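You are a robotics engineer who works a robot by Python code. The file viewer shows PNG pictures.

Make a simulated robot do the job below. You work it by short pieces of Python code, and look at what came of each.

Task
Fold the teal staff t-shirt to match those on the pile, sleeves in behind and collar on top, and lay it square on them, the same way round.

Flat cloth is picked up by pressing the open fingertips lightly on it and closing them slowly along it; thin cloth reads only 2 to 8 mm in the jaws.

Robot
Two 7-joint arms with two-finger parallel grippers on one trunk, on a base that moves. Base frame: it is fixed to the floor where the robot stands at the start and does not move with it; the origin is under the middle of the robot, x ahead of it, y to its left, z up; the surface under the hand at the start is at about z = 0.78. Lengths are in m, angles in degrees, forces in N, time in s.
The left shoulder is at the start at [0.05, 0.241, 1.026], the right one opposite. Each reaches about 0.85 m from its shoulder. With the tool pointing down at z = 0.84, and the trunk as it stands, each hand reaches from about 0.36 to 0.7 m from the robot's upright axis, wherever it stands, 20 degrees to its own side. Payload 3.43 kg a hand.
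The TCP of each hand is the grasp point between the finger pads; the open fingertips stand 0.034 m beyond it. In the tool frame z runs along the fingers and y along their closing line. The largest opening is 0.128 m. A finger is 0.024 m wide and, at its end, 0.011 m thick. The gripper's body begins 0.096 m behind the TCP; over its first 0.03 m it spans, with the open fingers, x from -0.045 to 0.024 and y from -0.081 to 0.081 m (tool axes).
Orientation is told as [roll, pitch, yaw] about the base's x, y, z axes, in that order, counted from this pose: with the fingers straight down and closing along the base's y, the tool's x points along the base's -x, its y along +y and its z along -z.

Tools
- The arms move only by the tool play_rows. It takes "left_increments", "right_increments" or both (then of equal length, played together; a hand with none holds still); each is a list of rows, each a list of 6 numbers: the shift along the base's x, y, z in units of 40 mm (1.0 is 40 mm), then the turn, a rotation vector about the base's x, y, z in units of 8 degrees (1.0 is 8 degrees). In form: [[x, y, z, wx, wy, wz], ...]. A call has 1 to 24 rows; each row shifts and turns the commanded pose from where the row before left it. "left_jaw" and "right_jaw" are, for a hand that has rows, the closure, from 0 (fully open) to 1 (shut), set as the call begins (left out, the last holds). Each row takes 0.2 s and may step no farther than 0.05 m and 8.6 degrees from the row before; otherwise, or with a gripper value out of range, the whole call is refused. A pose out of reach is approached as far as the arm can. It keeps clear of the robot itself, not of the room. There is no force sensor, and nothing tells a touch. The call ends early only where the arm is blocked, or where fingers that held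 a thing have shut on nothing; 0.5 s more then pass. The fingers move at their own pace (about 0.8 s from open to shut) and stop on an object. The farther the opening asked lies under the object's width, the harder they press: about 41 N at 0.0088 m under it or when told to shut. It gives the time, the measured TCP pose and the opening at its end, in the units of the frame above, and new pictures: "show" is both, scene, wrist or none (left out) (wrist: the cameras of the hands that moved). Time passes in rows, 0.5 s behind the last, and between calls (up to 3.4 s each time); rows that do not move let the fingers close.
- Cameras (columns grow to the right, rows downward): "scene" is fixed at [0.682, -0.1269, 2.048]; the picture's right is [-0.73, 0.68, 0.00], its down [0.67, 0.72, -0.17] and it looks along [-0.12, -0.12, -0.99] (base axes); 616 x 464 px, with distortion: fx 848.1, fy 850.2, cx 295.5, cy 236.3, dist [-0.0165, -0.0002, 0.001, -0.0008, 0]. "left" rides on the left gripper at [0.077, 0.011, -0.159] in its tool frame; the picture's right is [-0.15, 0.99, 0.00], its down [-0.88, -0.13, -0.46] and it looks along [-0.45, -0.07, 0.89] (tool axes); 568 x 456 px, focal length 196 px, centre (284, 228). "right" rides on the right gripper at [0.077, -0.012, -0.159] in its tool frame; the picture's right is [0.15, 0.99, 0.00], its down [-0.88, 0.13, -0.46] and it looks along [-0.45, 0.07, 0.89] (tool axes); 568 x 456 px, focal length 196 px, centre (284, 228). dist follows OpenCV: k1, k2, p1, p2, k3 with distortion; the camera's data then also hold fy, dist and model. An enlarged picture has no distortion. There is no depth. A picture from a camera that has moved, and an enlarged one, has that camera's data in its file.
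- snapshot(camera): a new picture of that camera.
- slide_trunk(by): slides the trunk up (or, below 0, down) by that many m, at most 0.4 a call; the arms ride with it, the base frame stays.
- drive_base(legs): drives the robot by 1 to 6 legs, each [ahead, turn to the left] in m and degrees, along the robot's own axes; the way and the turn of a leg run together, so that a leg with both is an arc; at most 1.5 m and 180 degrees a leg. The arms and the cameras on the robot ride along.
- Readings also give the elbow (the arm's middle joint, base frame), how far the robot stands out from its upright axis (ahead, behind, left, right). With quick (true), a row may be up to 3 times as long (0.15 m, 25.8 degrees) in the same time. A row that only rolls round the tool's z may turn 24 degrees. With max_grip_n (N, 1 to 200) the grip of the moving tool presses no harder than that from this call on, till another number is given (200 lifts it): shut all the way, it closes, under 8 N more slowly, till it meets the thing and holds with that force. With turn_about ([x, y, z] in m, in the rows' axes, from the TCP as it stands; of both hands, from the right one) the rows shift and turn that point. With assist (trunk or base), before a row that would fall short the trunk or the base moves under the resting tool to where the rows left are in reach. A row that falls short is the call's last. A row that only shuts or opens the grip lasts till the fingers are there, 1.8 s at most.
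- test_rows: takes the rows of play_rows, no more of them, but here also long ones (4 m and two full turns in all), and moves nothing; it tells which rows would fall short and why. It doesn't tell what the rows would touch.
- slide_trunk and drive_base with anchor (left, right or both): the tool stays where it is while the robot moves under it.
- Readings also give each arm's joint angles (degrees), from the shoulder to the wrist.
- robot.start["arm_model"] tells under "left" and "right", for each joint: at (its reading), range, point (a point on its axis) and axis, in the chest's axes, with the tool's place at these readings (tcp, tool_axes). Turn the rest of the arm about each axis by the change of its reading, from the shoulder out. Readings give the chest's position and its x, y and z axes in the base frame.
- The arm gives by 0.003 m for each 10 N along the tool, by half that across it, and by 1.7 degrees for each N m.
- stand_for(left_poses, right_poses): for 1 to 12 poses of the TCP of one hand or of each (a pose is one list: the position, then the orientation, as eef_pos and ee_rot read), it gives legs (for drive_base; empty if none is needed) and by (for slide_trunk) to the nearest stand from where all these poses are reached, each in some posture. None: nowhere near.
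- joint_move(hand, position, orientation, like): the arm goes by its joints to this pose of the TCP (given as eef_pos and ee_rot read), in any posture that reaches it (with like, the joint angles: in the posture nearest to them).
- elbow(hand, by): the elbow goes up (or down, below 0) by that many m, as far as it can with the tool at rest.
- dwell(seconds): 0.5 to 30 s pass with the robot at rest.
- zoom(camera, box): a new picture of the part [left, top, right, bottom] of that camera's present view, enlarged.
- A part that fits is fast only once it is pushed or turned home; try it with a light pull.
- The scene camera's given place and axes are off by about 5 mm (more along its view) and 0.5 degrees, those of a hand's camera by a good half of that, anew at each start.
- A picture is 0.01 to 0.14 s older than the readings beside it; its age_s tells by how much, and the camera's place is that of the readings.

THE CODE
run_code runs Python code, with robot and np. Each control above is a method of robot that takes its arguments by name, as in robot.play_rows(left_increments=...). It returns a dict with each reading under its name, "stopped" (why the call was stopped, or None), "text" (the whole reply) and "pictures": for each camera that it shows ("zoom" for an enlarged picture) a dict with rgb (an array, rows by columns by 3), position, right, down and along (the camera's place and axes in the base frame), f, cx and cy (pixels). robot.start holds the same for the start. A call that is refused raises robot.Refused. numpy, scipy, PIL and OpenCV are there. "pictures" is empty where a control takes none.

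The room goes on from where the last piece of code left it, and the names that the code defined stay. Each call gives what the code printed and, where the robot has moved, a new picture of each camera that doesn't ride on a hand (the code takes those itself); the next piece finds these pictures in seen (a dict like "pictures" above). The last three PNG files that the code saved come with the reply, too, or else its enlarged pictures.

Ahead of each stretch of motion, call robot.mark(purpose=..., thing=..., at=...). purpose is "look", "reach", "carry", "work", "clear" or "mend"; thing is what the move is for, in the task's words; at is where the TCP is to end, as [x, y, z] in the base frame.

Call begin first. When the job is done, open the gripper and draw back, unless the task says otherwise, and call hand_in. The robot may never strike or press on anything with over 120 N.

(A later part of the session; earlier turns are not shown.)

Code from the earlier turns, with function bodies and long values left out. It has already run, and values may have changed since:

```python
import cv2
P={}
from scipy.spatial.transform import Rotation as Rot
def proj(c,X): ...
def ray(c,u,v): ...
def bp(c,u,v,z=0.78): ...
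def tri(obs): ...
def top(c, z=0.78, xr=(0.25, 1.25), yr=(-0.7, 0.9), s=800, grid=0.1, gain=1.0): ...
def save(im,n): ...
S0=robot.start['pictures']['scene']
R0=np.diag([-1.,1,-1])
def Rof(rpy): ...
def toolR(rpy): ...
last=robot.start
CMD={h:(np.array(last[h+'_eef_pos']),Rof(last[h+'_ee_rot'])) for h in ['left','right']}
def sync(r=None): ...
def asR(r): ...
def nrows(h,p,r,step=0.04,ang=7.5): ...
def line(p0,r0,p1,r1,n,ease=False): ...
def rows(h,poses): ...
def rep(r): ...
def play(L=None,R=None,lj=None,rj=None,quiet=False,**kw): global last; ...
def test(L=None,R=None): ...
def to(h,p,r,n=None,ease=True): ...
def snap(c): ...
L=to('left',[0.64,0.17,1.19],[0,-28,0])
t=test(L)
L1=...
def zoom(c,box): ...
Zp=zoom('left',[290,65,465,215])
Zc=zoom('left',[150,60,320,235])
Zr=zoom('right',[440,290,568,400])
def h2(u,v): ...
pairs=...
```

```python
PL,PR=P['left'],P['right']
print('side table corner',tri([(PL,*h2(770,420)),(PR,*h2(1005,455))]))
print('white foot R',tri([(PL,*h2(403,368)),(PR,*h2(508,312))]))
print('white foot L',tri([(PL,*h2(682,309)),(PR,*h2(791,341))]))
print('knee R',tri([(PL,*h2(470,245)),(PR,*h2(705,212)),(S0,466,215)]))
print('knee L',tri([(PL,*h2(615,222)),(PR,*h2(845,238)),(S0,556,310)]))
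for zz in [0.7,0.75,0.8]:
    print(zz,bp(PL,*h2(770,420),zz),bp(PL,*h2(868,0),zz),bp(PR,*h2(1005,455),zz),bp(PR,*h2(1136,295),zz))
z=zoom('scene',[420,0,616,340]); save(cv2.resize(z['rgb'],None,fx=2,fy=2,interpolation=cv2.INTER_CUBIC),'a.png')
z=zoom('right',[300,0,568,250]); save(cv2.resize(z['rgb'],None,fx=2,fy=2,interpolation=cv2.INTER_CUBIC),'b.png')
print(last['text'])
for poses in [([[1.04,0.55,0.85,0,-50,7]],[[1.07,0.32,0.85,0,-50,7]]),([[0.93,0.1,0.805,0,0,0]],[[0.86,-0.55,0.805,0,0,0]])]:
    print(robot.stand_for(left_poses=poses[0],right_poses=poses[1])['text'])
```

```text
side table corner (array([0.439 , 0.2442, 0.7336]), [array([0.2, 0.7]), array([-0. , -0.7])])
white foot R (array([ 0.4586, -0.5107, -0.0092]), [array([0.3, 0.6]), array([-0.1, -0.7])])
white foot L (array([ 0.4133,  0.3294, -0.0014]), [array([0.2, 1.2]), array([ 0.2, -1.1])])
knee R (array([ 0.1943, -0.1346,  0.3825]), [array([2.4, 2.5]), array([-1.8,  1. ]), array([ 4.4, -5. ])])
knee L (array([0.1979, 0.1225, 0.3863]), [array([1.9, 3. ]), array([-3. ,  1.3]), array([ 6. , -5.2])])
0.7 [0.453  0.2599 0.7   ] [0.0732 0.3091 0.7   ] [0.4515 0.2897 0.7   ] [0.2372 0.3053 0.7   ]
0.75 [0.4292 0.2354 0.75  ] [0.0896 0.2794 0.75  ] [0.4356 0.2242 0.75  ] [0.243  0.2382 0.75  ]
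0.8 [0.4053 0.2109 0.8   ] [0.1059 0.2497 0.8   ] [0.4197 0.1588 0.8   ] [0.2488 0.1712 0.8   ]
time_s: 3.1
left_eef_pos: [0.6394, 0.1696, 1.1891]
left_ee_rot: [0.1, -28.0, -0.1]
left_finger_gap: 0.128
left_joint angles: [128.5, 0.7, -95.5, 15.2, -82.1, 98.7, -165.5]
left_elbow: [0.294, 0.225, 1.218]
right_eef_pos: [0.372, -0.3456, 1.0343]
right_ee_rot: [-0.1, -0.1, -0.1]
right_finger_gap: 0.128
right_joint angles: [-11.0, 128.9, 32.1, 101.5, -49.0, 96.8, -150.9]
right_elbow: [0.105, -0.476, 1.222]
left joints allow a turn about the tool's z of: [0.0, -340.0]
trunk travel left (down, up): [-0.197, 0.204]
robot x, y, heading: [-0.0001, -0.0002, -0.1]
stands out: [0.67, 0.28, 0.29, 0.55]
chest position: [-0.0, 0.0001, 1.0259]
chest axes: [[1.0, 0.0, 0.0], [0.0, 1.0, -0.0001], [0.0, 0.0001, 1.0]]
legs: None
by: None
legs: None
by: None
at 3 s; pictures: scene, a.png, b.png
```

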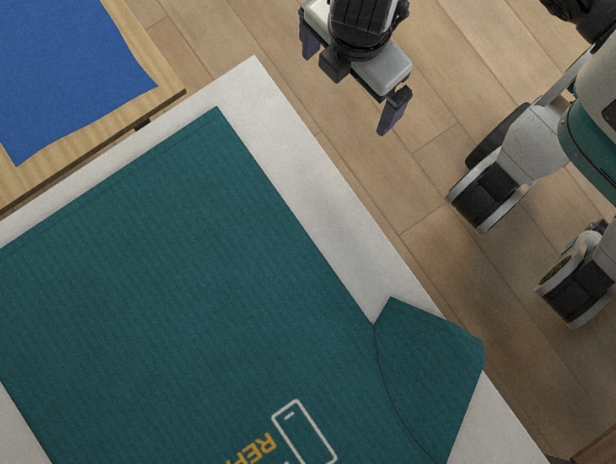

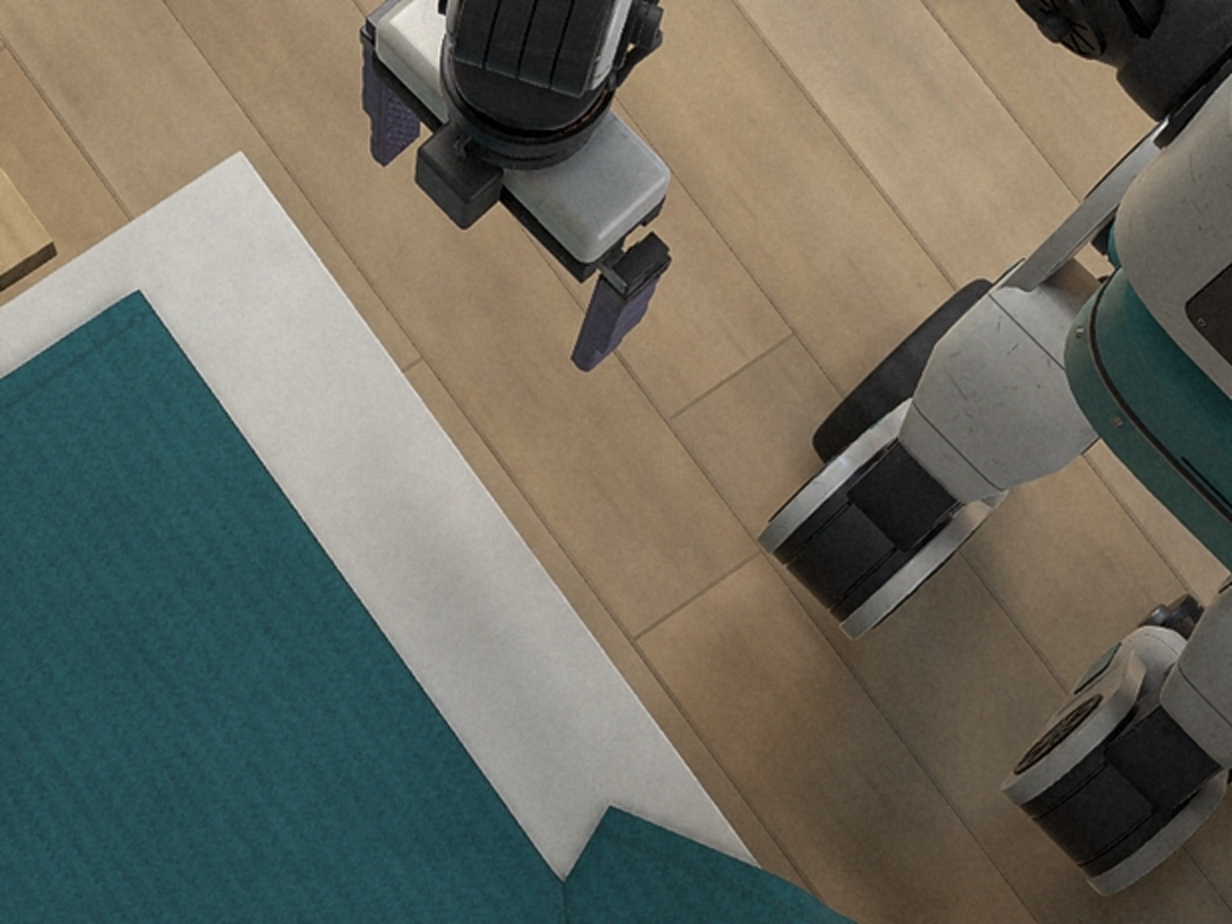

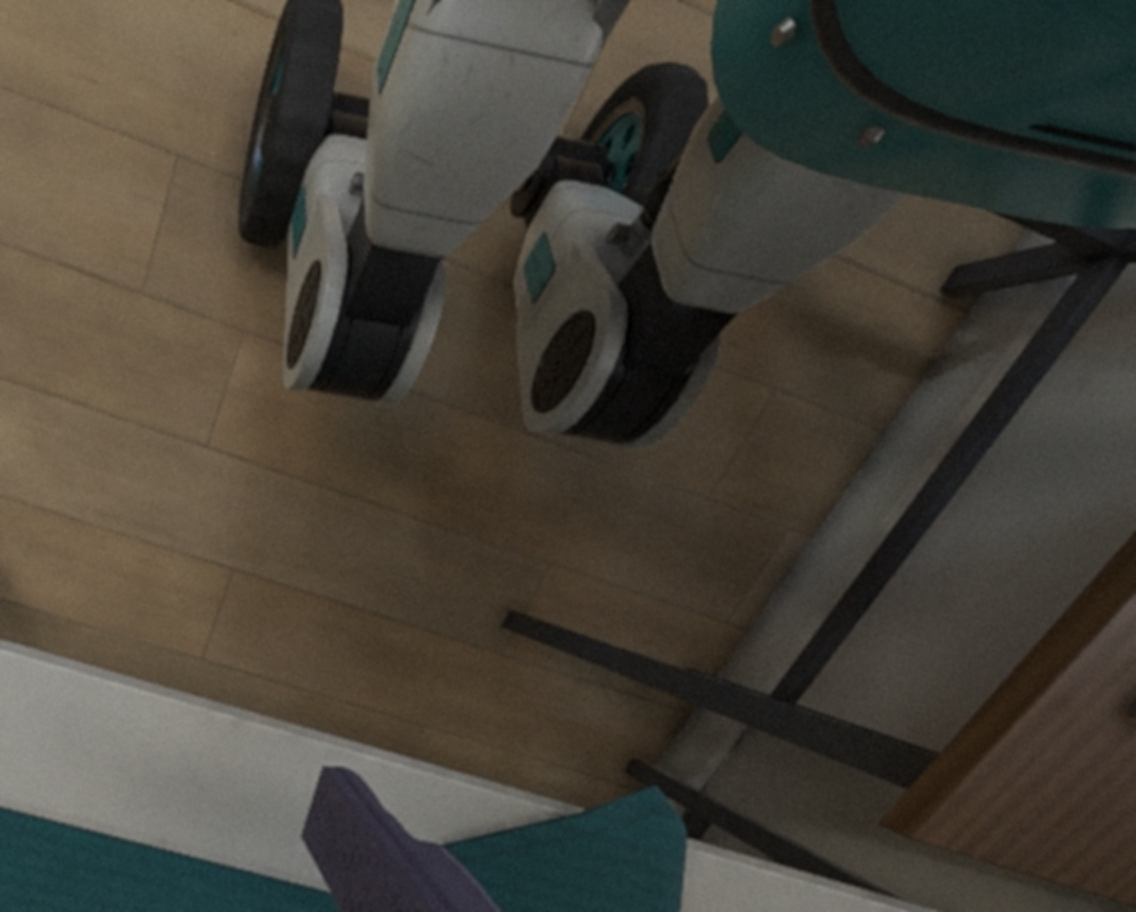

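```python
Zs=zoom('scene',[420,0,616,340]); Zb=zoom('right',[300,0,568,250])
print('screw1',tri([(Zs,*h2(1080,334)),(Zb,*h2(783,32))]))
print('screw2',tri([(Zs,*h2(1117,422)),(Zb,*h2(873,134))]))
print('screw2',tri([(Zs,*h2(1117,422)),(Zb,*h2(873,134)),(PL,*h2(395,137))]))
for x in [0.7,0.75,0.8,0.85,0.9,0.95,1.0]:
    r=robot.stand_for(left_poses=[[x,0.1,0.805,0,0,0]],right_poses=[[x-0.08,-0.53,0.805,0,0,0]]); print(x,r['text'].replace('\n',' '))
for x in [0.8,0.9,0.95,1.0,1.05]:
    r=robot.stand_for(left_poses=[[x,0.52,0.85,0,-50,20]]); print('L',x,r['text'].replace('\n',' '))
```

```text
screw1 (array([ 0.1234, -0.1323,  0.8287]), [array([ 3.3, -3.4]), array([-5.6, 10. ])])
screw2 (array([ 0.1448, -0.0835,  0.8296]), [array([ 3.8, -3.5]), array([-6.7,  9.4])])
screw2 (array([ 0.1407, -0.0814,  0.8252]), [array([ 6.4, -3.5]), array([-6.3,  5.1]), array([0.8, 3.9])])
0.7 legs: [[0.225, 0.0]] by: 0.0
0.75 legs: [[0.0, -18.4], [0.2372, 0.0], [0.0, 18.4]] by: 0.0
0.8 legs: [[0.3, 0.0]] by: 0.1
0.85 legs: [[0.3, 0.0]] by: 0.1
0.9 legs: [[0.3, 0.0]] by: 0.1
0.95 legs: None by: None
1.0 legs: None by: None
L 0.8 legs: [[0.15, 0.0]] by: 0.0
L 0.9 legs: [[0.0, 18.4], [0.2372, 0.0], [0.0, -18.4]] by: 0.0
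L 0.95 legs: [[0.0, 18.4], [0.2372, 0.0], [0.0, -33.4]] by: -0.1
L 1.0 legs: [[0.0, 18.4], [0.2372, 0.0], [0.0, -48.4]] by: -0.1
L 1.05 legs: [[0.0, 18.4], [0.2372, 0.0], [0.0, -48.4]] by: -0.1
at 3 s; pictures: scene, 021_zoom.png, 022_zoom.png
```

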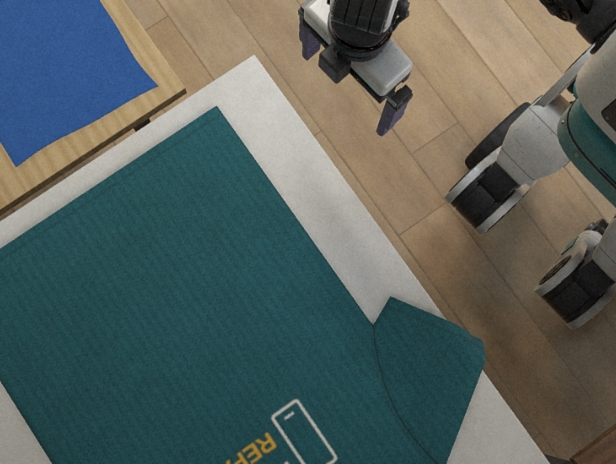

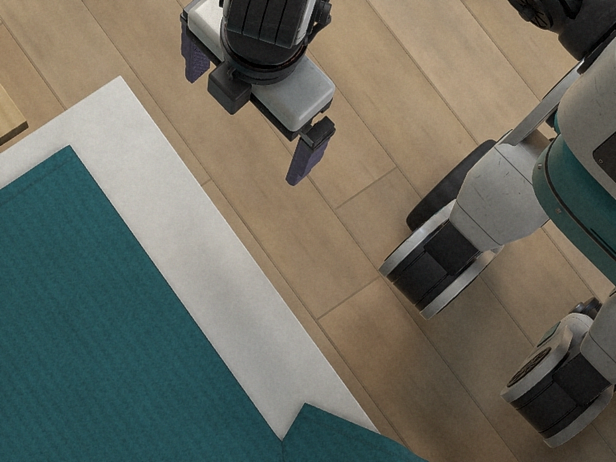

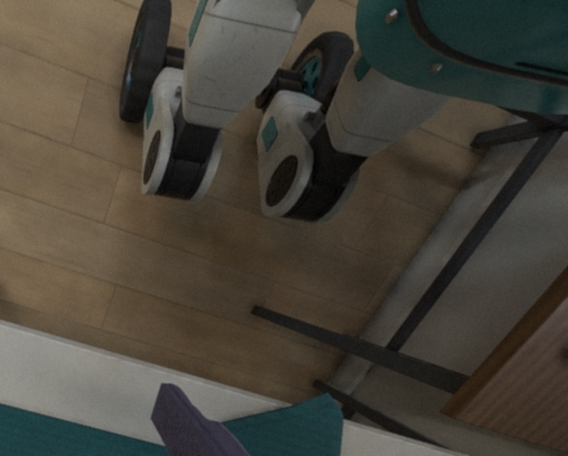

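```python
from scipy.optimize import least_squares
AM=robot.start['arm_model']
def rodr(a,t):
    K=np.array([[0,-a[2],a[1]],[a[2],0,-a[0]],[-a[1],a[0],0]]); return np.eye(3)+np.sin(t)*K+(1-np.cos(t))*K@K
MOD={h:dict(at=np.array(AM[h]['at']),pt=np.array(AM[h]['point']),ax=np.array([np.array(a)/np.linalg.norm(a) for a in AM[h]['axis']]),tcp=np.array(AM[h]['tcp']),T=np.array(AM[h]['tool_axes']).T,rg=np.array(AM[h]['range'])) for h in AM}
def fk(h,q,full=False):
    m=MOD[h]; R=np.eye(3); t=np.zeros(3); pts=[];axs=[]
    for i in range(7):
        pts.append(R@m['pt'][i]+t); axs.append(R@m['ax'][i])
        Ri=rodr(m['ax'][i],np.radians(q[i]-m['at'][i])); t=t+R@(m['pt'][i]-Ri@m['pt'][i]); R=R@Ri
    p=R@m['tcp']+t
    return (p,R@m['T'],np.array(pts),np.array(axs)) if full else (p,R@m['T'])
def ik(h,p,Rm,stand,q0,wreg=0.002,margin=4,it=60):
    x,y,hd,cz=stand; Rz=Rot.from_euler('z',hd,degrees=True).as_matrix()
    pl=Rz.T@(np.array(p)-[x,y,cz]); Rl=Rz.T@Rm; rg=MOD[h]['rg']; lo=rg[:,0]+margin; hi=rg[:,1]-margin
    q=np.clip(np.array(q0,float),lo,hi)
    for k in range(it):
        a,B,pts,axs=fk(h,q,True)
        e=np.r_[pl-a,0.25*Rot.from_matrix(Rl@B.T).as_rotvec()]
        J=np.vstack([np.cross(axs,a-pts).T,0.25*axs.T])
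        free=np.ones(7,bool)
        for _ in range(3):
            Jf=J*free; dq=Jf.T@np.linalg.solve(Jf@Jf.T+0.0004*np.eye(6),e)
            mid=(lo+hi)/2; g=-0.05*((q-mid)/((hi-lo)/2))**5*free
            if k<it-15: dq=dq+(np.eye(7)-np.linalg.pinv(Jf,1e-3)@Jf)@g
            d=np.degrees(dq); bad=((q<=lo+1e-6)&(d<0))|((q>=hi-1e-6)&(d>0))
            if not (bad&free).any(): break
            free&=~bad
        d*=min(1,15/max(1e-9,np.abs(d).max())); q=np.clip(q+d,lo,hi)
    a,B,pts,axs=fk(h,q,True)
    return q,np.linalg.norm(pl-a),np.degrees(Rot.from_matrix(Rl@B.T).magnitude()),Rz@pts[3]+[x,y,cz]
print(fk('left',last['left_joint angles'])[0]+last['chest position'],last['left_eef_pos'])
for h in AM:
    pt=MOD[h]['pt']; print(np.linalg.norm(pt[3]-pt[1]),np.linalg.norm(pt[5]-pt[3]),np.linalg.norm(MOD[h]['tcp']-pt[5]))
q=np.array(last['left_joint angles'])
for e in [2,6,10,15,20,30]:
    q[3]=e; a,B,pts,_=fk('left',q,True); print(e,np.linalg.norm(pts[5]-pts[1]))
# table frame
TA=-8.4; O=np.array([0.380,-0.5435]); EU=np.array([np.cos(np.radians(TA)),np.sin(np.radians(TA))]); EV=np.array([-EU[1],EU[0]])
def W(u,v,z): return np.r_[O+u*EU+v*EV,z]
def UV(p): d=np.array(p)[:2]-O; return np.array([d@EU,d@EV])
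# check scene calibration on right fingertips
for s in [-1,1]:
    for sx in [-1,1]:
        X=np.array(robot.start['right_eef_pos'])+[0.008*sx,s*0.0695,-0.034]; print(proj(S0,X))
z=zoom('scene',[280,0,430,150]); 
im=cv2.resize(z['rgb'],None,fx=2,fy=2,interpolation=cv2.INTER_CUBIC)
for s in [-1,1]:
    for sx in [-1,1]:
      for w in [0.064,0.075]:
        X=np.array(robot.start['right_eef_pos'])+[0.008*sx,s*w,-0.034]; u=proj(z,X)*2+0.5; cv2.circle(im,(int(u[0]),int(u[1])),3,(255,0,0),-1)
save(im,'a.png')
```

```text
[0.6397 0.1697 1.1887] [0.6394, 0.1696, 1.1891]
0.31062874947435243 0.30059264794735086 0.23600076271063192
0.3107203404992985 0.30062862471827256 0.2360006779651279
2 0.6105109024680629
6 0.6111663406107072
10 0.6110773676895541
15 0.6099195751795614
20 0.6076010820911183
30 0.5995018652258232
[322.4149  48.4485]
[313.4967  56.4069]
[396.863 123.488]
[387.9365 131.7107]
at 3 s; pictures: a.png
```

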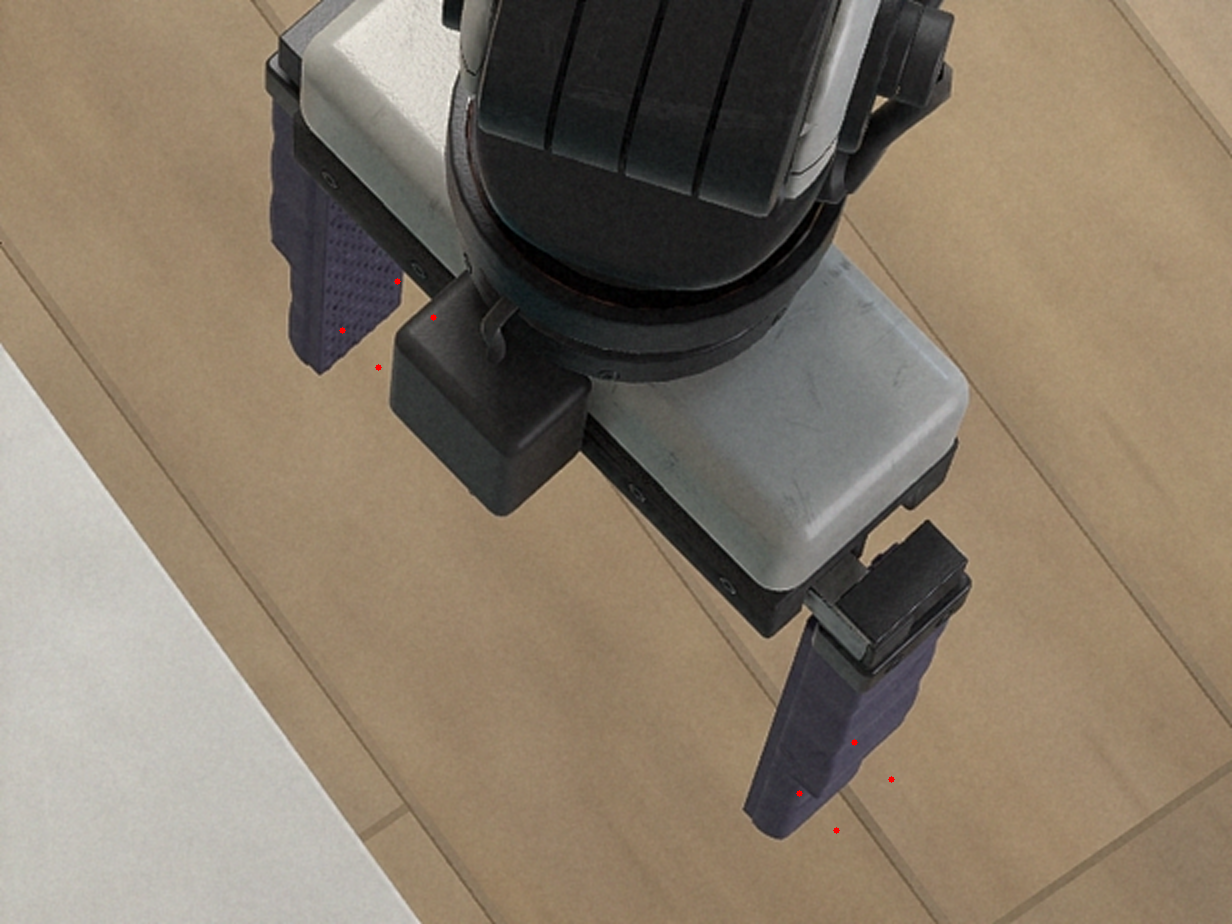

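```python
def Rz(a): return Rot.from_euler('z',a,degrees=True)
def Ry(a): return Rot.from_euler('y',a,degrees=True)
def Rx(a): return Rot.from_euler('x',a,degrees=True)
def ori1(h,tilt): # closing along u, fingers tilted away from the robot by tilt
    return Rz(TA)*Ry(-tilt)*Rz(90 if h=='left' else -90)
def tcp(tip,r): return np.array(tip)-0.034*(r.as_matrix()@R0)[:,2]
def simpath(h,wps,stand,q0,p0=None,verbose=True):
    q=np.array(q0,float); prev=p0 or wps[0]; worst=0
    for p,r in wps:
        for a,b in line(prev[0],prev[1],p,r,6):
            q,ep,er,el=ik(h,a,b.as_matrix()@R0,stand,q,it=30); worst=max(worst,ep)
        if verbose: print('  ',h,np.round(UV(p),2),round(p[2],2),'q',np.round(q),'err',round(ep,3),round(er,1),'elb',np.round(el,2))
        prev=(p,r)
    return q,worst
for cz in [1.026,1.126]:
    st=(0.17,0,0,cz); print(st)
    for h,v in [('left',0.68),('right',0.06)]:
        wp=[(0.2,0.87,0),(0.2,0.772,0),(0.3,1.05,25),(0.2,1.30,60),(0.42,1.02,35),(0.17,0.78,15)]
        wps=[(tcp(W(u,v,z),ori1(h,t)),ori1(h,t)) for u,z,t in wp]
        p0=(CMD[h][0]+[0.17,0,cz-1.026],CMD[h][1])
        simpath(h,wps,st,last[h+'_joint angles'],p0)
```

```text
(0.17, 0, 0, 1.026)
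   left [0.2  0.68] 0.9 q [ 114.   22. -105.   80.  -67.   88.  -43.] err 0.0 0.0 elb [0.49 0.34 1.14]
   left [0.2  0.68] 0.81 q [ 101.   23. -104.   84.  -79.   82.  -39.] err 0.0 0.0 elb [0.51 0.35 1.08]
   left [0.29 0.68] 1.08 q [124.  17. -95.  65. -79.  89. -50.] err 0.0 0.0 elb [0.47 0.31 1.19]
   left [0.17 0.68] 1.32 q [146.  28. -82.  84. -90.  90. -38.] err 0.0 0.0 elb [0.38 0.37 1.26]
   left [0.4  0.68] 1.05 q [113.   6. -92.  42. -91.  76. -61.] err 0.0 0.0 elb [0.51 0.25 1.15]
   left [0.16 0.68] 0.81 q [ 102.   34. -101.  111.  -97.   77.  -21.] err 0.0 0.0 elb [0.48 0.4  1.08]
   right [0.2  0.06] 0.9 q [-17. 122.   7.  87. -58.  80. -80.] err 0.0 0.0 elb [ 0.29 -0.5   1.18]
   right [0.2  0.06] 0.81 q [-28. 117.   7.  91. -65.  69. -77.] err 0.0 0.0 elb [ 0.3  -0.52  1.14]
   right [0.29 0.06] 1.08 q [-14. 127.  23.  71. -60.  80. -84.] err 0.0 0.0 elb [ 0.29 -0.48  1.21]
   right [0.17 0.06] 1.32 q [ 22. 124.  27.  80. -69.  81. -78.] err 0.0 0.0 elb [ 0.17 -0.49  1.2 ]
   right [0.4  0.06] 1.05 q [-37. 131.  34.  56. -59.  64. -89.] err 0.0 0.0 elb [ 0.36 -0.47  1.18]
   right [0.16 0.06] 0.81 q [ 23. 109. -34. 113. -83.  60. -68.] err 0.0 0.0 elb [ 0.2  -0.54  1.12]
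(0.17, 0, 0, 1.126)
   left [0.2  0.68] 0.9 q [ 103.   23. -106.   84.  -77.   81.  -39.] err 0.0 0.0 elb [0.51 0.34 1.18]
   left [0.2  0.68] 0.81 q [  88.   23. -103.   82.  -90.   76.  -39.] err 0.0 0.0 elb [0.51 0.34 1.11]
   left [0.29 0.68] 1.08 q [113.  23. -93.  80. -89.  83. -41.] err 0.0 0.0 elb [0.49 0.34 1.24]
   left [0.17 0.68] 1.32 q [138.  36. -82. 106. -97.  86. -25.] err 0.0 0.0 elb [0.39 0.41 1.32]
   left [0.4  0.68] 1.05 q [105.  12. -95.  57. -99.  69. -50.] err 0.0 0.0 elb [0.52 0.29 1.2 ]
   left [0.16 0.68] 0.81 q [  88.   33. -103.  108. -111.   72.  -18.] err 0.0 0.0 elb [0.49 0.39 1.11]
   right [0.2  0.06] 0.9 q [-28. 117.   7.  91. -64.  68. -78.] err 0.0 0.0 elb [ 0.3  -0.52  1.24]
   right [0.2  0.06] 0.81 q [-46. 118.  10.  89. -65.  53. -77.] err 0.0 0.0 elb [ 0.34 -0.51  1.21]
   right [0.29 0.06] 1.08 q [-13. 119.  14.  85. -67.  68. -78.] err 0.0 0.0 elb [ 0.27 -0.51  1.27]
   right [0.17 0.06] 1.32 q [ 46. 115.   1. 103. -76.  74. -71.] err 0.0 0.0 elb [ 0.14 -0.52  1.23]
   right [0.4  0.06] 1.05 q [-39. 126.  26.  68. -62.  49. -84.] err 0.0 0.0 elb [ 0.35 -0.49  1.26]
   right [0.16 0.06] 0.81 q [ -1. 106. -29. 110. -92.  43. -62.] err 0.0 0.0 elb [ 0.24 -0.54  1.2 ]
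at 3 s; pictures: none, as the robot has not moved
```

```python
robot.mark(purpose='reach',thing='teal staff t-shirt',at=[0.81,0.17,1.19])
last=robot.drive_base(legs=[[0.17,0]]); rep(last); print(last['stands out']); sync()
L2=snap('left'); R2=snap('right'); S2=last['pictures']['scene']
def big(c,n,f=2,g=1.0): save(np.clip(cv2.resize(c['rgb'],None,fx=f,fy=f,interpolation=cv2.INTER_CUBIC).astype(float)*g,0,255).astype(np.uint8),n)
Zp2=zoom('left',[290,0,510,190]); big(Zp2,'a.png')
big(R2,'b.png'); big(L2,'c.png')
```

```text
t 4.8 stopped None base [0.168, -0.0027, 0.1] chest [0.1707, -0.0, 1.0259]
  left [0.8098, 0.1706, 1.1896] [0.0, -28.1, 0.1] gap 0.128 elb [0.464, 0.224, 1.218] q [128.6, 0.4, -95.5, 14.5, -82.1, 98.8, -165.8]
  right [0.5432, -0.345, 1.0342] [-0.1, -0.1, 0.0] gap 0.128 elb [0.277, -0.476, 1.222] q [-11.0, 128.9, 32.1, 101.5, -49.0, 96.8, -150.9]
[0.67, 0.28, 0.29, 0.55]
at 5 s; pictures: scene, a.png, b.png, c.png
```

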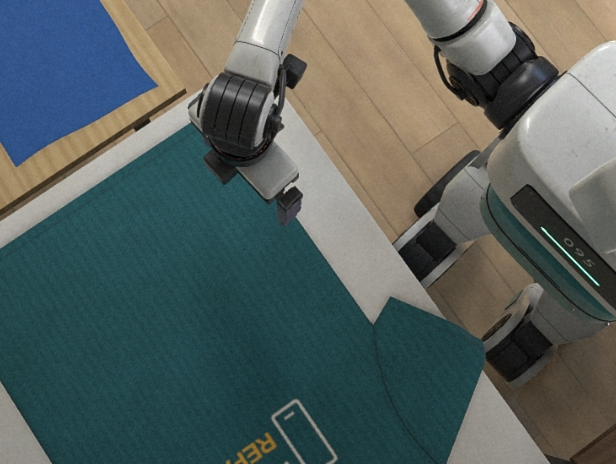

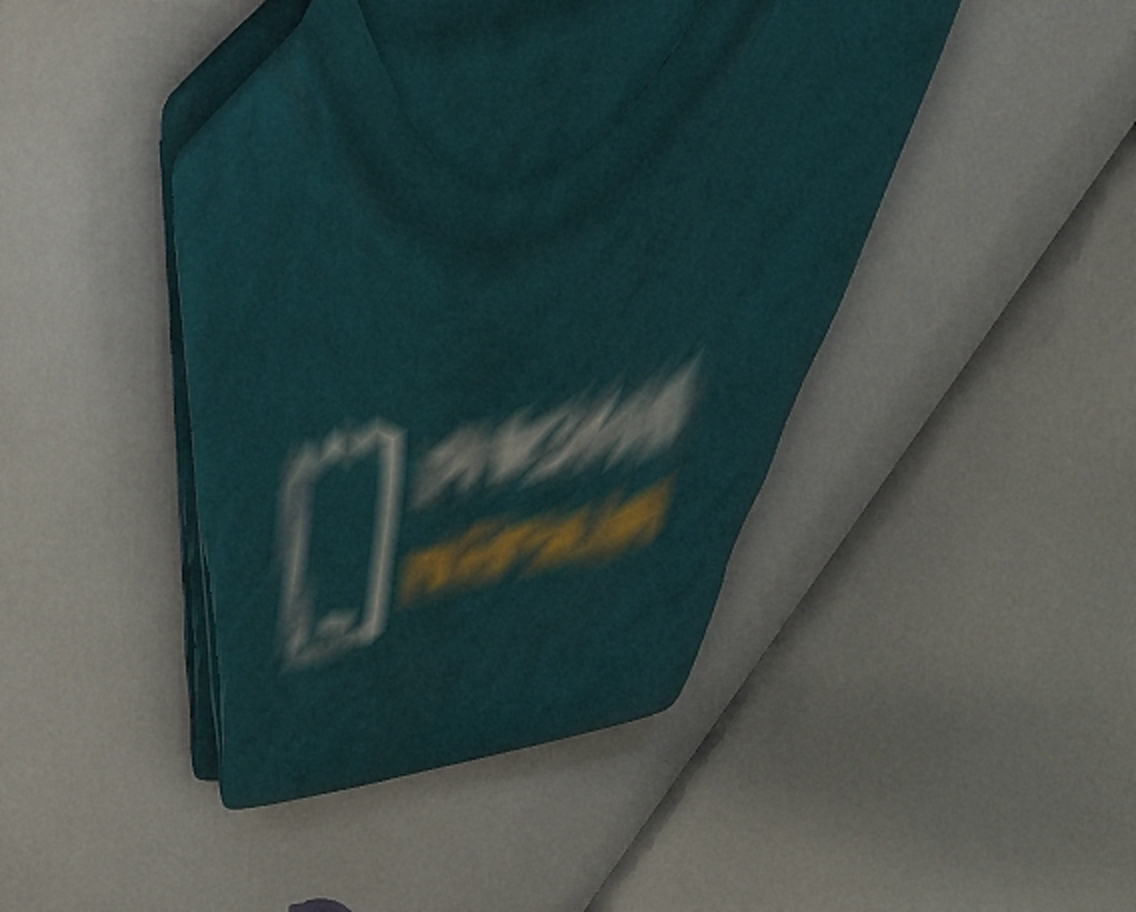

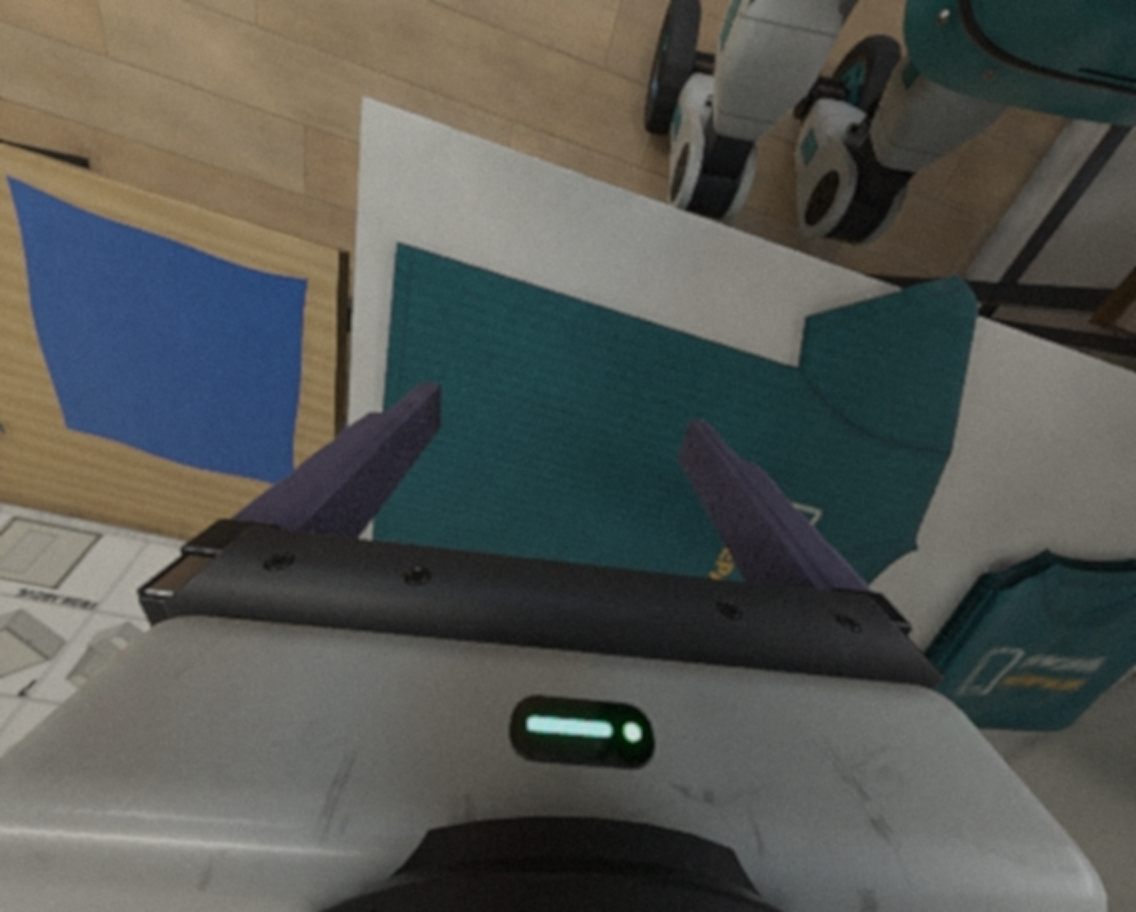

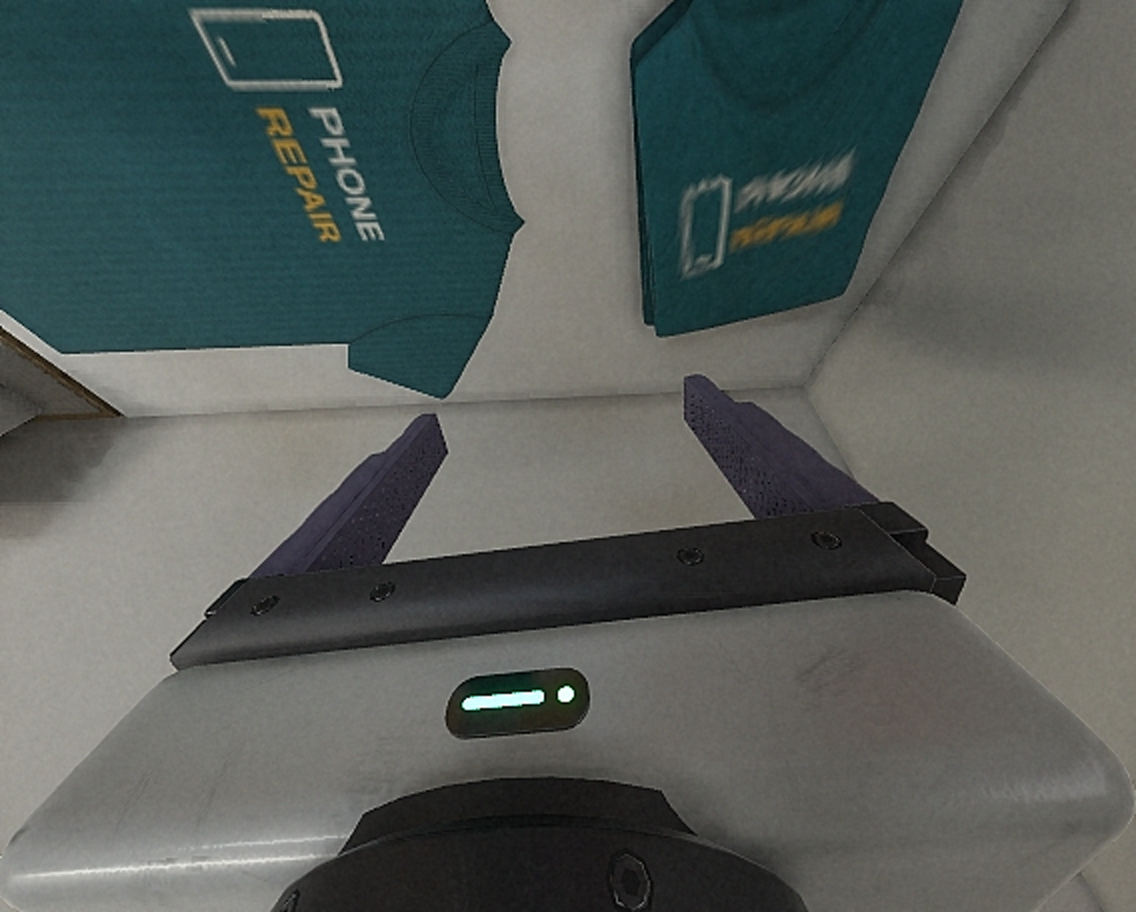

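```python
Zf=zoom('scene',[0,0,616,464])
Zfin=z  # enlarged fingertips
def corr(c,name,par):
    d=dict(c); B=np.array([c['right'],c['down'],c['along']]).T
    U_,_,V_=np.linalg.svd(B); B=U_@V_
    B2=B@Rot.from_rotvec(par[name][:3]).as_matrix()
    d['right'],d['down'],d['along']=B2.T; d['position']=c['position']+B@par[name][3:]; return d
CAM={'S0':(S0,'scene',1),'PL':(PL,'left',2),'PR':(PR,'right',2),'L1':(L1,'left',2),'L2':(L2,'left',2),'R2':(R2,'right',2),'Zc':(Zc,'left',2),'Zp':(Zp,'left',2),'Zp2':(Zp2,'left',2),'Zr':(Zr,'right',2),'Zfin':(Zfin,'scene',2)}
OB={'TC':{'S0':(254,55.5),'PL':(104,474),'PR':(380,318),'R2':(363,98)},
'HN':{'S0':(217,106),'PL':(173,541),'R2':(398,242)},
'AN':{'S0':(373.5,325),'L1':(205,38),'R2':(798,366)},
'SN':{'S0':(391,297),'PL':(479,509),'R2':(805,318)},
'ShN':{'L1':(481,97),'R2':(951,452)},
'CN':{'Zc':(764,298),'L2':(511,41),'R2':(918,548)},
'CF':{'Zc':(773,559),'L2':(524,221)},
'HF':{'L1':(174,425),'L2':(62,353)},
'AF':{'Zc':(390,769),'L2':(349,344)},
'STF':{'Zc':(582,865),'L2':(444,399)},
'ShF':{'Zc':(696,717),'L2':(491,317)},
'ph1':{'S0':(298.5,399),'Zc':(185,272),'L2':(191,11)},
'p_botR':{'Zp':(257,851),'Zp2':(226,808)},
'p_botL':{'Zp':(716,759),'Zp2':(678,706),'R2':(1066,728)},
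'p_shR':{'Zp':(203,376),'Zp2':(175,163)},
'p_cR':{'Zp':(354,216),'Zr':(480,284)},'p_cL':{'Zp':(757,96),'Zr':(876,293)},'p_shL':{'Zp':(921,168),'Zr':(1019,394)},
'p_lcR':{'Zp':(346,169),'Zr':(448,223),'R2':(1048,550)},'p_lcL':{'Zp':(743,67),'Zr':(826,241)},'p_lbotR':{'Zp':(228,819),'Zp2':(196,778)},'p_lshR':{'Zp':(193,325),'Zp2':(166,103)}}
e=np.array(robot.start['right_eef_pos'])
KN=[(e+[0.0115,0.064,-0.034],'Zfin',(745,812)),(e+[0.0115,0.075,-0.034],'Zfin',(780,838)),(e+[0.0115,-0.064,-0.034],'Zfin',(322,375))]
def px(k,uv): return np.array(h2(*uv)) if CAM[k][2]==2 else np.array(uv,float)
names=list(OB)
X0=np.array([tri([(CAM[k][0],*px(k,uv)) for k,uv in OB[n].items()])[0] for n in names])
def unpack(x): return {'scene':x[0:6],'left':x[6:12],'right':x[12:18]},x[18],x[19:].reshape(-1,3)
def res(x):
    par,zt,X=unpack(x); r=[]
    C={k:corr(v[0],v[1],par) for k,v in CAM.items()}
    for n,p in zip(names,X):
        for k,uv in OB[n].items(): r+=list((proj(C[k],p)-px(k,uv))/(0.7 if k[0]!='Z' else 1.3))
        if not n.startswith('p_'): r.append((p[2]-zt+(0.002 if n=='TC' else 0))/0.001)
    for p,k,uv in KN: r+=list((proj(C[k],p)-px(k,uv))/4)
    r+=list(par['scene']/[0.006,0.006,0.006,0.005,0.005,0.01])
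    for h in ['left','right']: r+=list(par[h]/[0.004,0.004,0.004,0.003,0.003,0.003])
    return np.array(r)
sol=least_squares(res,np.r_[np.zeros(18),0.772,X0.ravel()],loss='soft_l1'); PAR,zt,XX=unpack(sol.x)
print(PAR,zt,np.sqrt(np.mean(sol.fun**2)), 'sd zt',np.sqrt(np.linalg.inv(sol.jac.T@sol.jac)[18,18]))
PT=dict(zip(names,XX))
for n in names: print(n,PT[n],UV(PT[n]))
def C(c,name): return corr(c,name,PAR)
print('edge',UV(bp(C(S0,'scene'),547,463,zt-0.002)),UV(bp(C(R2,'right'),*h2(1135,372),zt-0.002)))
print('neck',UV(bp(C(Zc,'left'),*h2(733,267),zt)),UV(bp(C(Zc,'left'),*h2(750,582),zt)),'back neck',UV(bp(C(Zc,'left'),*h2(728,420),zt)))
```

```text
{'scene': array([ 0.001 ,  0.0043, -0.0024,  0.0047,  0.0005,  0.0028]), 'left': array([-0.0058,  0.0003,  0.0004,  0.0028,  0.0006, -0.0002]), 'right': array([-0.0006,  0.    ,  0.0011,  0.0011, -0.0018,  0.0017])} 0.7809826249092071 0.43963788306970286 sd zt 0.003150842884141754
TC [ 0.376  -0.5351  0.7786] [-0.0051  0.0078]
HN [ 0.4756 -0.5119  0.781 ] [0.0899 0.0452]
AN [ 0.5312 -0.1022  0.7812] [0.0851 0.4586]
SN [ 0.484  -0.1146  0.7814] [0.0402 0.4395]
ShN [0.6025 0.1192 0.7808] [0.1233 0.6881]
CN [0.7407 0.1585 0.781 ] [0.2543 0.7471]
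CF [0.8918 0.1366 0.781 ] [0.407  0.7476]
HF [ 0.9628 -0.5799  0.781 ] [0.5819 0.0491]
AF [ 1.0233 -0.1698  0.7809] [0.5818 0.4637]
STF [ 1.1685 -0.0748  0.781 ] [0.7116 0.5789]
ShF [1.0154 0.0592 0.781 ] [0.5406 0.6891]
ph1 [ 0.6868 -0.1     0.781 ] [0.2388 0.4835]
p_botR [1.0727 0.3032 0.8127] [0.5616 0.9388]
p_botL [1.0393 0.5641 0.8202] [0.4905 1.192 ]
p_shR [0.7688 0.2671 0.8098] [0.2662 0.8587]
p_cR [0.721  0.3252 0.8019] [0.2104 0.9092]
p_cL [0.7035 0.4671 0.8033] [0.1724 1.047 ]
p_shL [0.7321 0.5313 0.8162] [0.1913 1.1147]
p_lcR [0.7124 0.3257 0.7833] [0.2019 0.9084]
p_lcL [0.7011 0.4696 0.7836] [0.1697 1.0491]
p_lbotR [1.0625 0.2881 0.7922] [0.5537 0.9224]
p_lshR [0.755  0.2657 0.7952] [0.2528 0.8553]
edge [-0.0066  0.7646] [-0.0137  0.8082]
neck [0.2401 0.733 ] [0.4235 0.7331] back neck [0.3166 0.726 ]
at 5 s; pictures: 042_zoom.png
```

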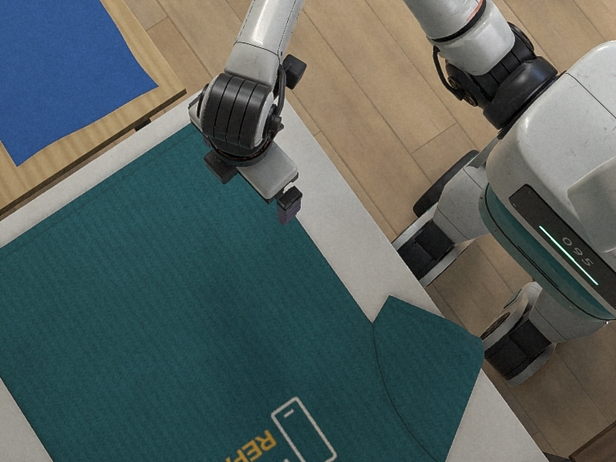

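```python
ZT=0.779
def pose1(h,u,v,z,t): r=ori1(h,t); return (tcp(W(u,v,z),r),r)
GL=(0.194,0.688); GR=(0.197,0.062)
n=17
L=to('left',*pose1('left',*GL,ZT+0.025,0),n=n); R=to('right',*pose1('right',*GR,ZT+0.025,0),n=n)
print(np.abs(np.array(rows('left',L))).max(0),np.abs(np.array(rows('right',R))).max(0))
t=test(L,R)
if 'every row' in t['text']:
    robot.mark(purpose='reach',thing='teal staff t-shirt, near fold line',at=list(map(float,L[-1][0])))
    play(L,R,lj=0.49,rj=0.49)
    L3=snap('left');R3=snap('right'); big(L3,'a.png'); big(R3,'b.png')
    print(L[-1][0],R[-1][0])
```

```text
[0.2595 0.1168 0.6641 0.1888 0.2184 0.753 ] [0.077  0.3134 0.3705 0.0015 0.0001 0.9292]
every row is in reach
t 8.7 stopped None base [0.1715, 0.0004, -0.1] chest [0.171, 0.0, 1.0253]
  left [0.6723, 0.1092, 0.8382] [0.2, 0.0, 81.5] gap 0.0651 elb [0.5, 0.353, 1.103] q [106.6, 24.5, -105.0, 85.8, -74.1, 83.6, -40.3]
  right [0.5842, -0.511, 0.8379] [-0.1, 0.2, -98.3] gap 0.0654 elb [0.297, -0.51, 1.161] q [-21.4, 119.5, 3.7, 91.2, -61.2, 71.3, -78.7]
[0.6724 0.1088 0.838 ] [ 0.5839 -0.5109  0.838 ]
at 9 s; pictures: scene, a.png, b.png
```

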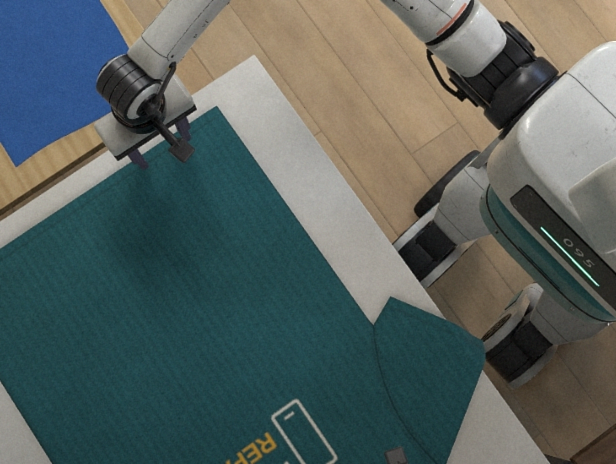

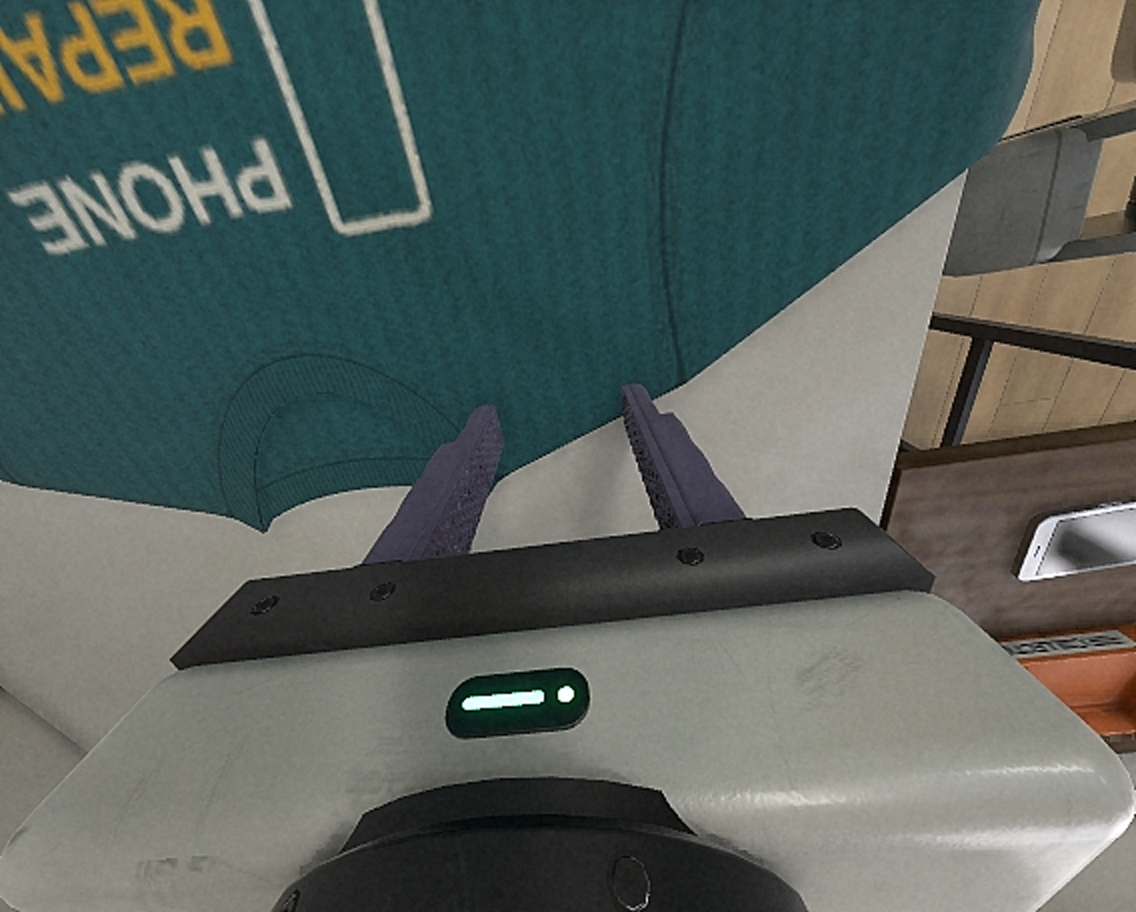

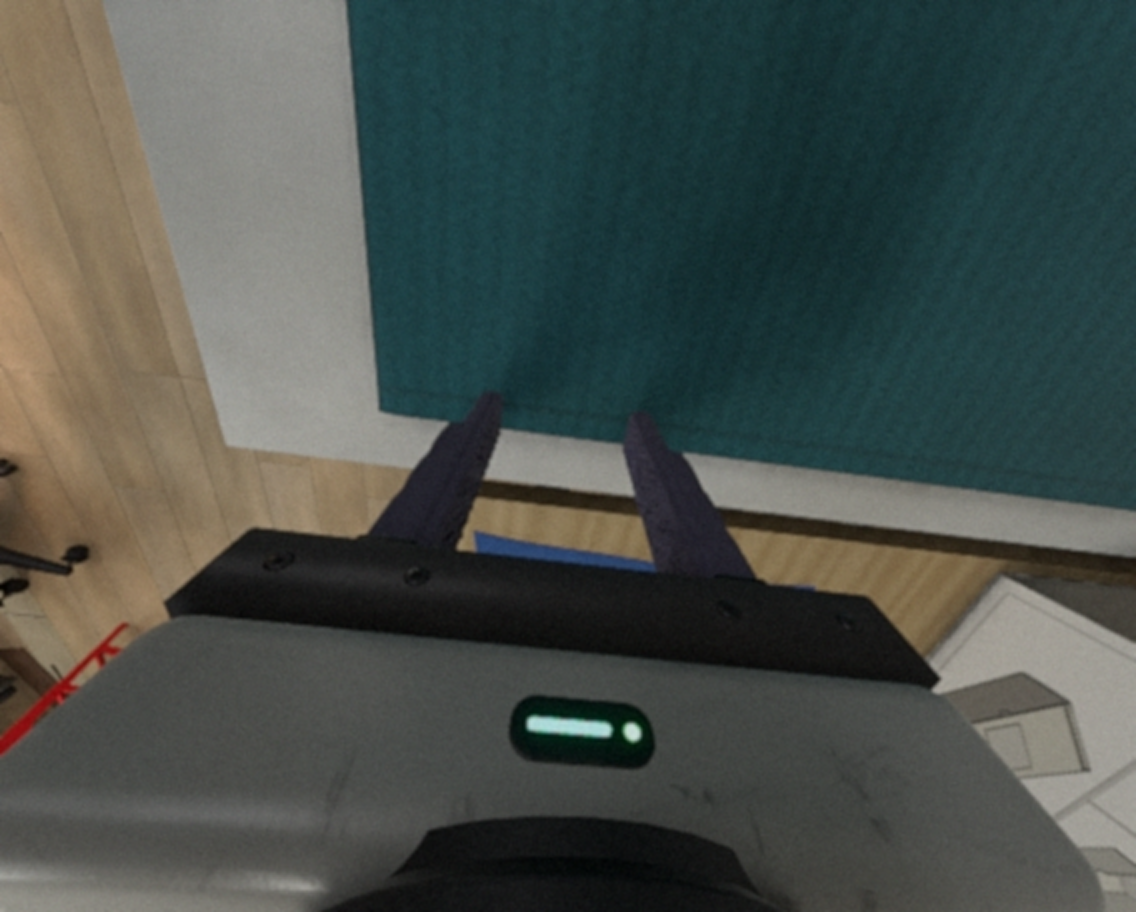

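```python
CAM['L3']=(L3,'left',2); CAM['R3']=(R3,'right',2)
OB['TC']['R3']=(226,446); OB['HN']['R3']=(380,411); OB['CF']['L3']=(265,533); OB['ShN']['L3']=(685,382)
OB['side']={'PL':(770,420),'PR':(1005,455),'L3':(895,456)}
OB['p_side']=OB.pop('side')
def BA():
    global names,PAR,zt,PT
    names=list(OB)
    X0=np.array([tri([(CAM[k][0],*px(k,uv)) for k,uv in OB[n].items()])[0] for n in names])
    sol=least_squares(res,np.r_[np.zeros(18),0.778,X0.ravel()],loss='soft_l1'); PAR,zt,XX=unpack(sol.x)
    print(PAR,zt,np.sqrt(np.mean(sol.fun**2)),'sd zt',np.sqrt(np.linalg.inv(sol.jac.T@sol.jac)[18,18]))
    PT=dict(zip(names,XX))
    for n in names: print(n,PT[n],UV(PT[n]))
BA()
```

```text
{'scene': array([ 0.0008,  0.0042, -0.0003,  0.0044,  0.0003,  0.0025]), 'left': array([-0.0059, -0.    ,  0.0023,  0.0021,  0.002 ,  0.0005]), 'right': array([-0.0018, -0.0013,  0.003 ,  0.0013, -0.0024,  0.0021])} 0.7816976995405757 0.5233048750293859 sd zt 0.002409000827963636
TC [ 0.3759 -0.5347  0.7795] [-0.0053  0.0082]
HN [ 0.4755 -0.5117  0.7817] [0.0898 0.0454]
AN [ 0.532  -0.1025  0.7818] [0.086  0.4585]
SN [ 0.4847 -0.115   0.782 ] [0.041  0.4392]
ShN [0.6035 0.118  0.7814] [0.1245 0.6871]
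CN [0.7421 0.1578 0.7815] [0.2557 0.7467]
CF [0.8935 0.1366 0.7823] [0.4087 0.7478]
HF [ 0.9626 -0.5793  0.7817] [0.5815 0.0497]
AF [ 1.0239 -0.1704  0.7816] [0.5825 0.4632]
STF [ 1.1692 -0.0757  0.7817] [0.7124 0.5781]
ShF [1.0165 0.0584 0.7817] [0.5418 0.6884]
ph1 [ 0.6878 -0.1004  0.7816] [0.2397 0.4833]
p_botR [1.074  0.3022 0.8139] [0.563 0.938]
p_botL [1.0428 0.5644 0.8199] [0.4938 1.1928]
p_shR [0.7702 0.2665 0.8107] [0.2677 0.8583]
p_cR [0.7232 0.3251 0.8012] [0.2127 0.9094]
p_cL [0.7062 0.4677 0.8023] [0.175 1.048]
p_shL [0.7351 0.5324 0.8151] [0.1941 1.1162]
p_lcR [0.7146 0.3256 0.7826] [0.204  0.9086]
p_lcL [0.7038 0.4702 0.7825] [0.1723 1.0502]
p_lbotR [1.0638 0.2872 0.7934] [0.5551 0.9217]
p_lshR [0.7564 0.2652 0.7961] [0.2543 0.855 ]
p_side [0.4445 0.2476 0.7279] [-0.0517  0.792 ]
at 9 s; pictures: none, as the robot has not moved
```

```python
ZT=0.780
GL=(0.195,0.686); GR=(0.197,0.062)
robot.mark(purpose='reach',thing='teal staff t-shirt, near fold line',at=list(map(float,pose1('left',*GL,0.779,0)[0])))
zs=[0.796,0.789,0.784,0.781,0.779]
r=play([pose1('left',*GL,z,0) for z in zs],[pose1('right',*GR,z,0) for z in zs])
print(CMD['left'][0],CMD['right'][0])
```

```text
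t 9.9 stopped None base [0.1715, 0.0004, -0.1] chest [0.1702, 0.0004, 1.0255]
  left [0.6734, 0.1067, 0.8158] [0.0, 0.1, 81.4] gap 0.0651 elb [0.504, 0.351, 1.092] q [104.3, 24.1, -105.8, 85.9, -76.1, 81.3, -39.8]
  right [0.5842, -0.511, 0.8174] [0.1, 0.0, -98.1] gap 0.0654 elb [0.302, -0.512, 1.155] q [-24.2, 118.8, 3.8, 91.7, -62.5, 68.4, -78.2]
[0.6731 0.1067 0.813 ] [ 0.5839 -0.5109  0.813 ]
at 10 s; pictures: scene
```

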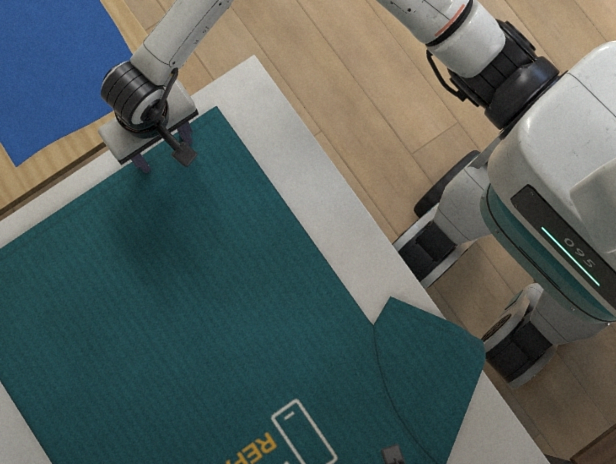

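```python
robot.mark(purpose='work',thing='teal staff t-shirt, pinch near fold line',at=list(map(float,CMD['left'][0])))
for j in [0.62,0.75,0.87,1.0]:
    r=play([pose1('left',*GL,0.7795,0)],[pose1('right',*GR,0.7808,0)],lj=j,rj=j,max_grip_n=30,quiet=True)
    print(j,r['time_s'],r['left_finger_gap'],r['right_finger_gap'],r['left_eef_pos'],r['right_eef_pos'])
big(zoom('left',[190,110,390,290]),'a.png'); big(zoom('right',[190,110,390,290]),'b.png')
```

```text
0.62 11.1 0.0484 0.0515 [0.6731, 0.1064, 0.8159] [0.5851, -0.5107, 0.8177]
0.75 12.2 0.0316 0.0322 [0.6736, 0.1065, 0.8159] [0.5847, -0.5107, 0.8177]
0.87 14.2 0.0161 0.0155 [0.6735, 0.1063, 0.816] [0.5849, -0.5107, 0.8177]
1.0 16.1 0.0056 0.0047 [0.6731, 0.1063, 0.8161] [0.5852, -0.5108, 0.8177]
at 16 s; pictures: scene, a.png, b.png
```

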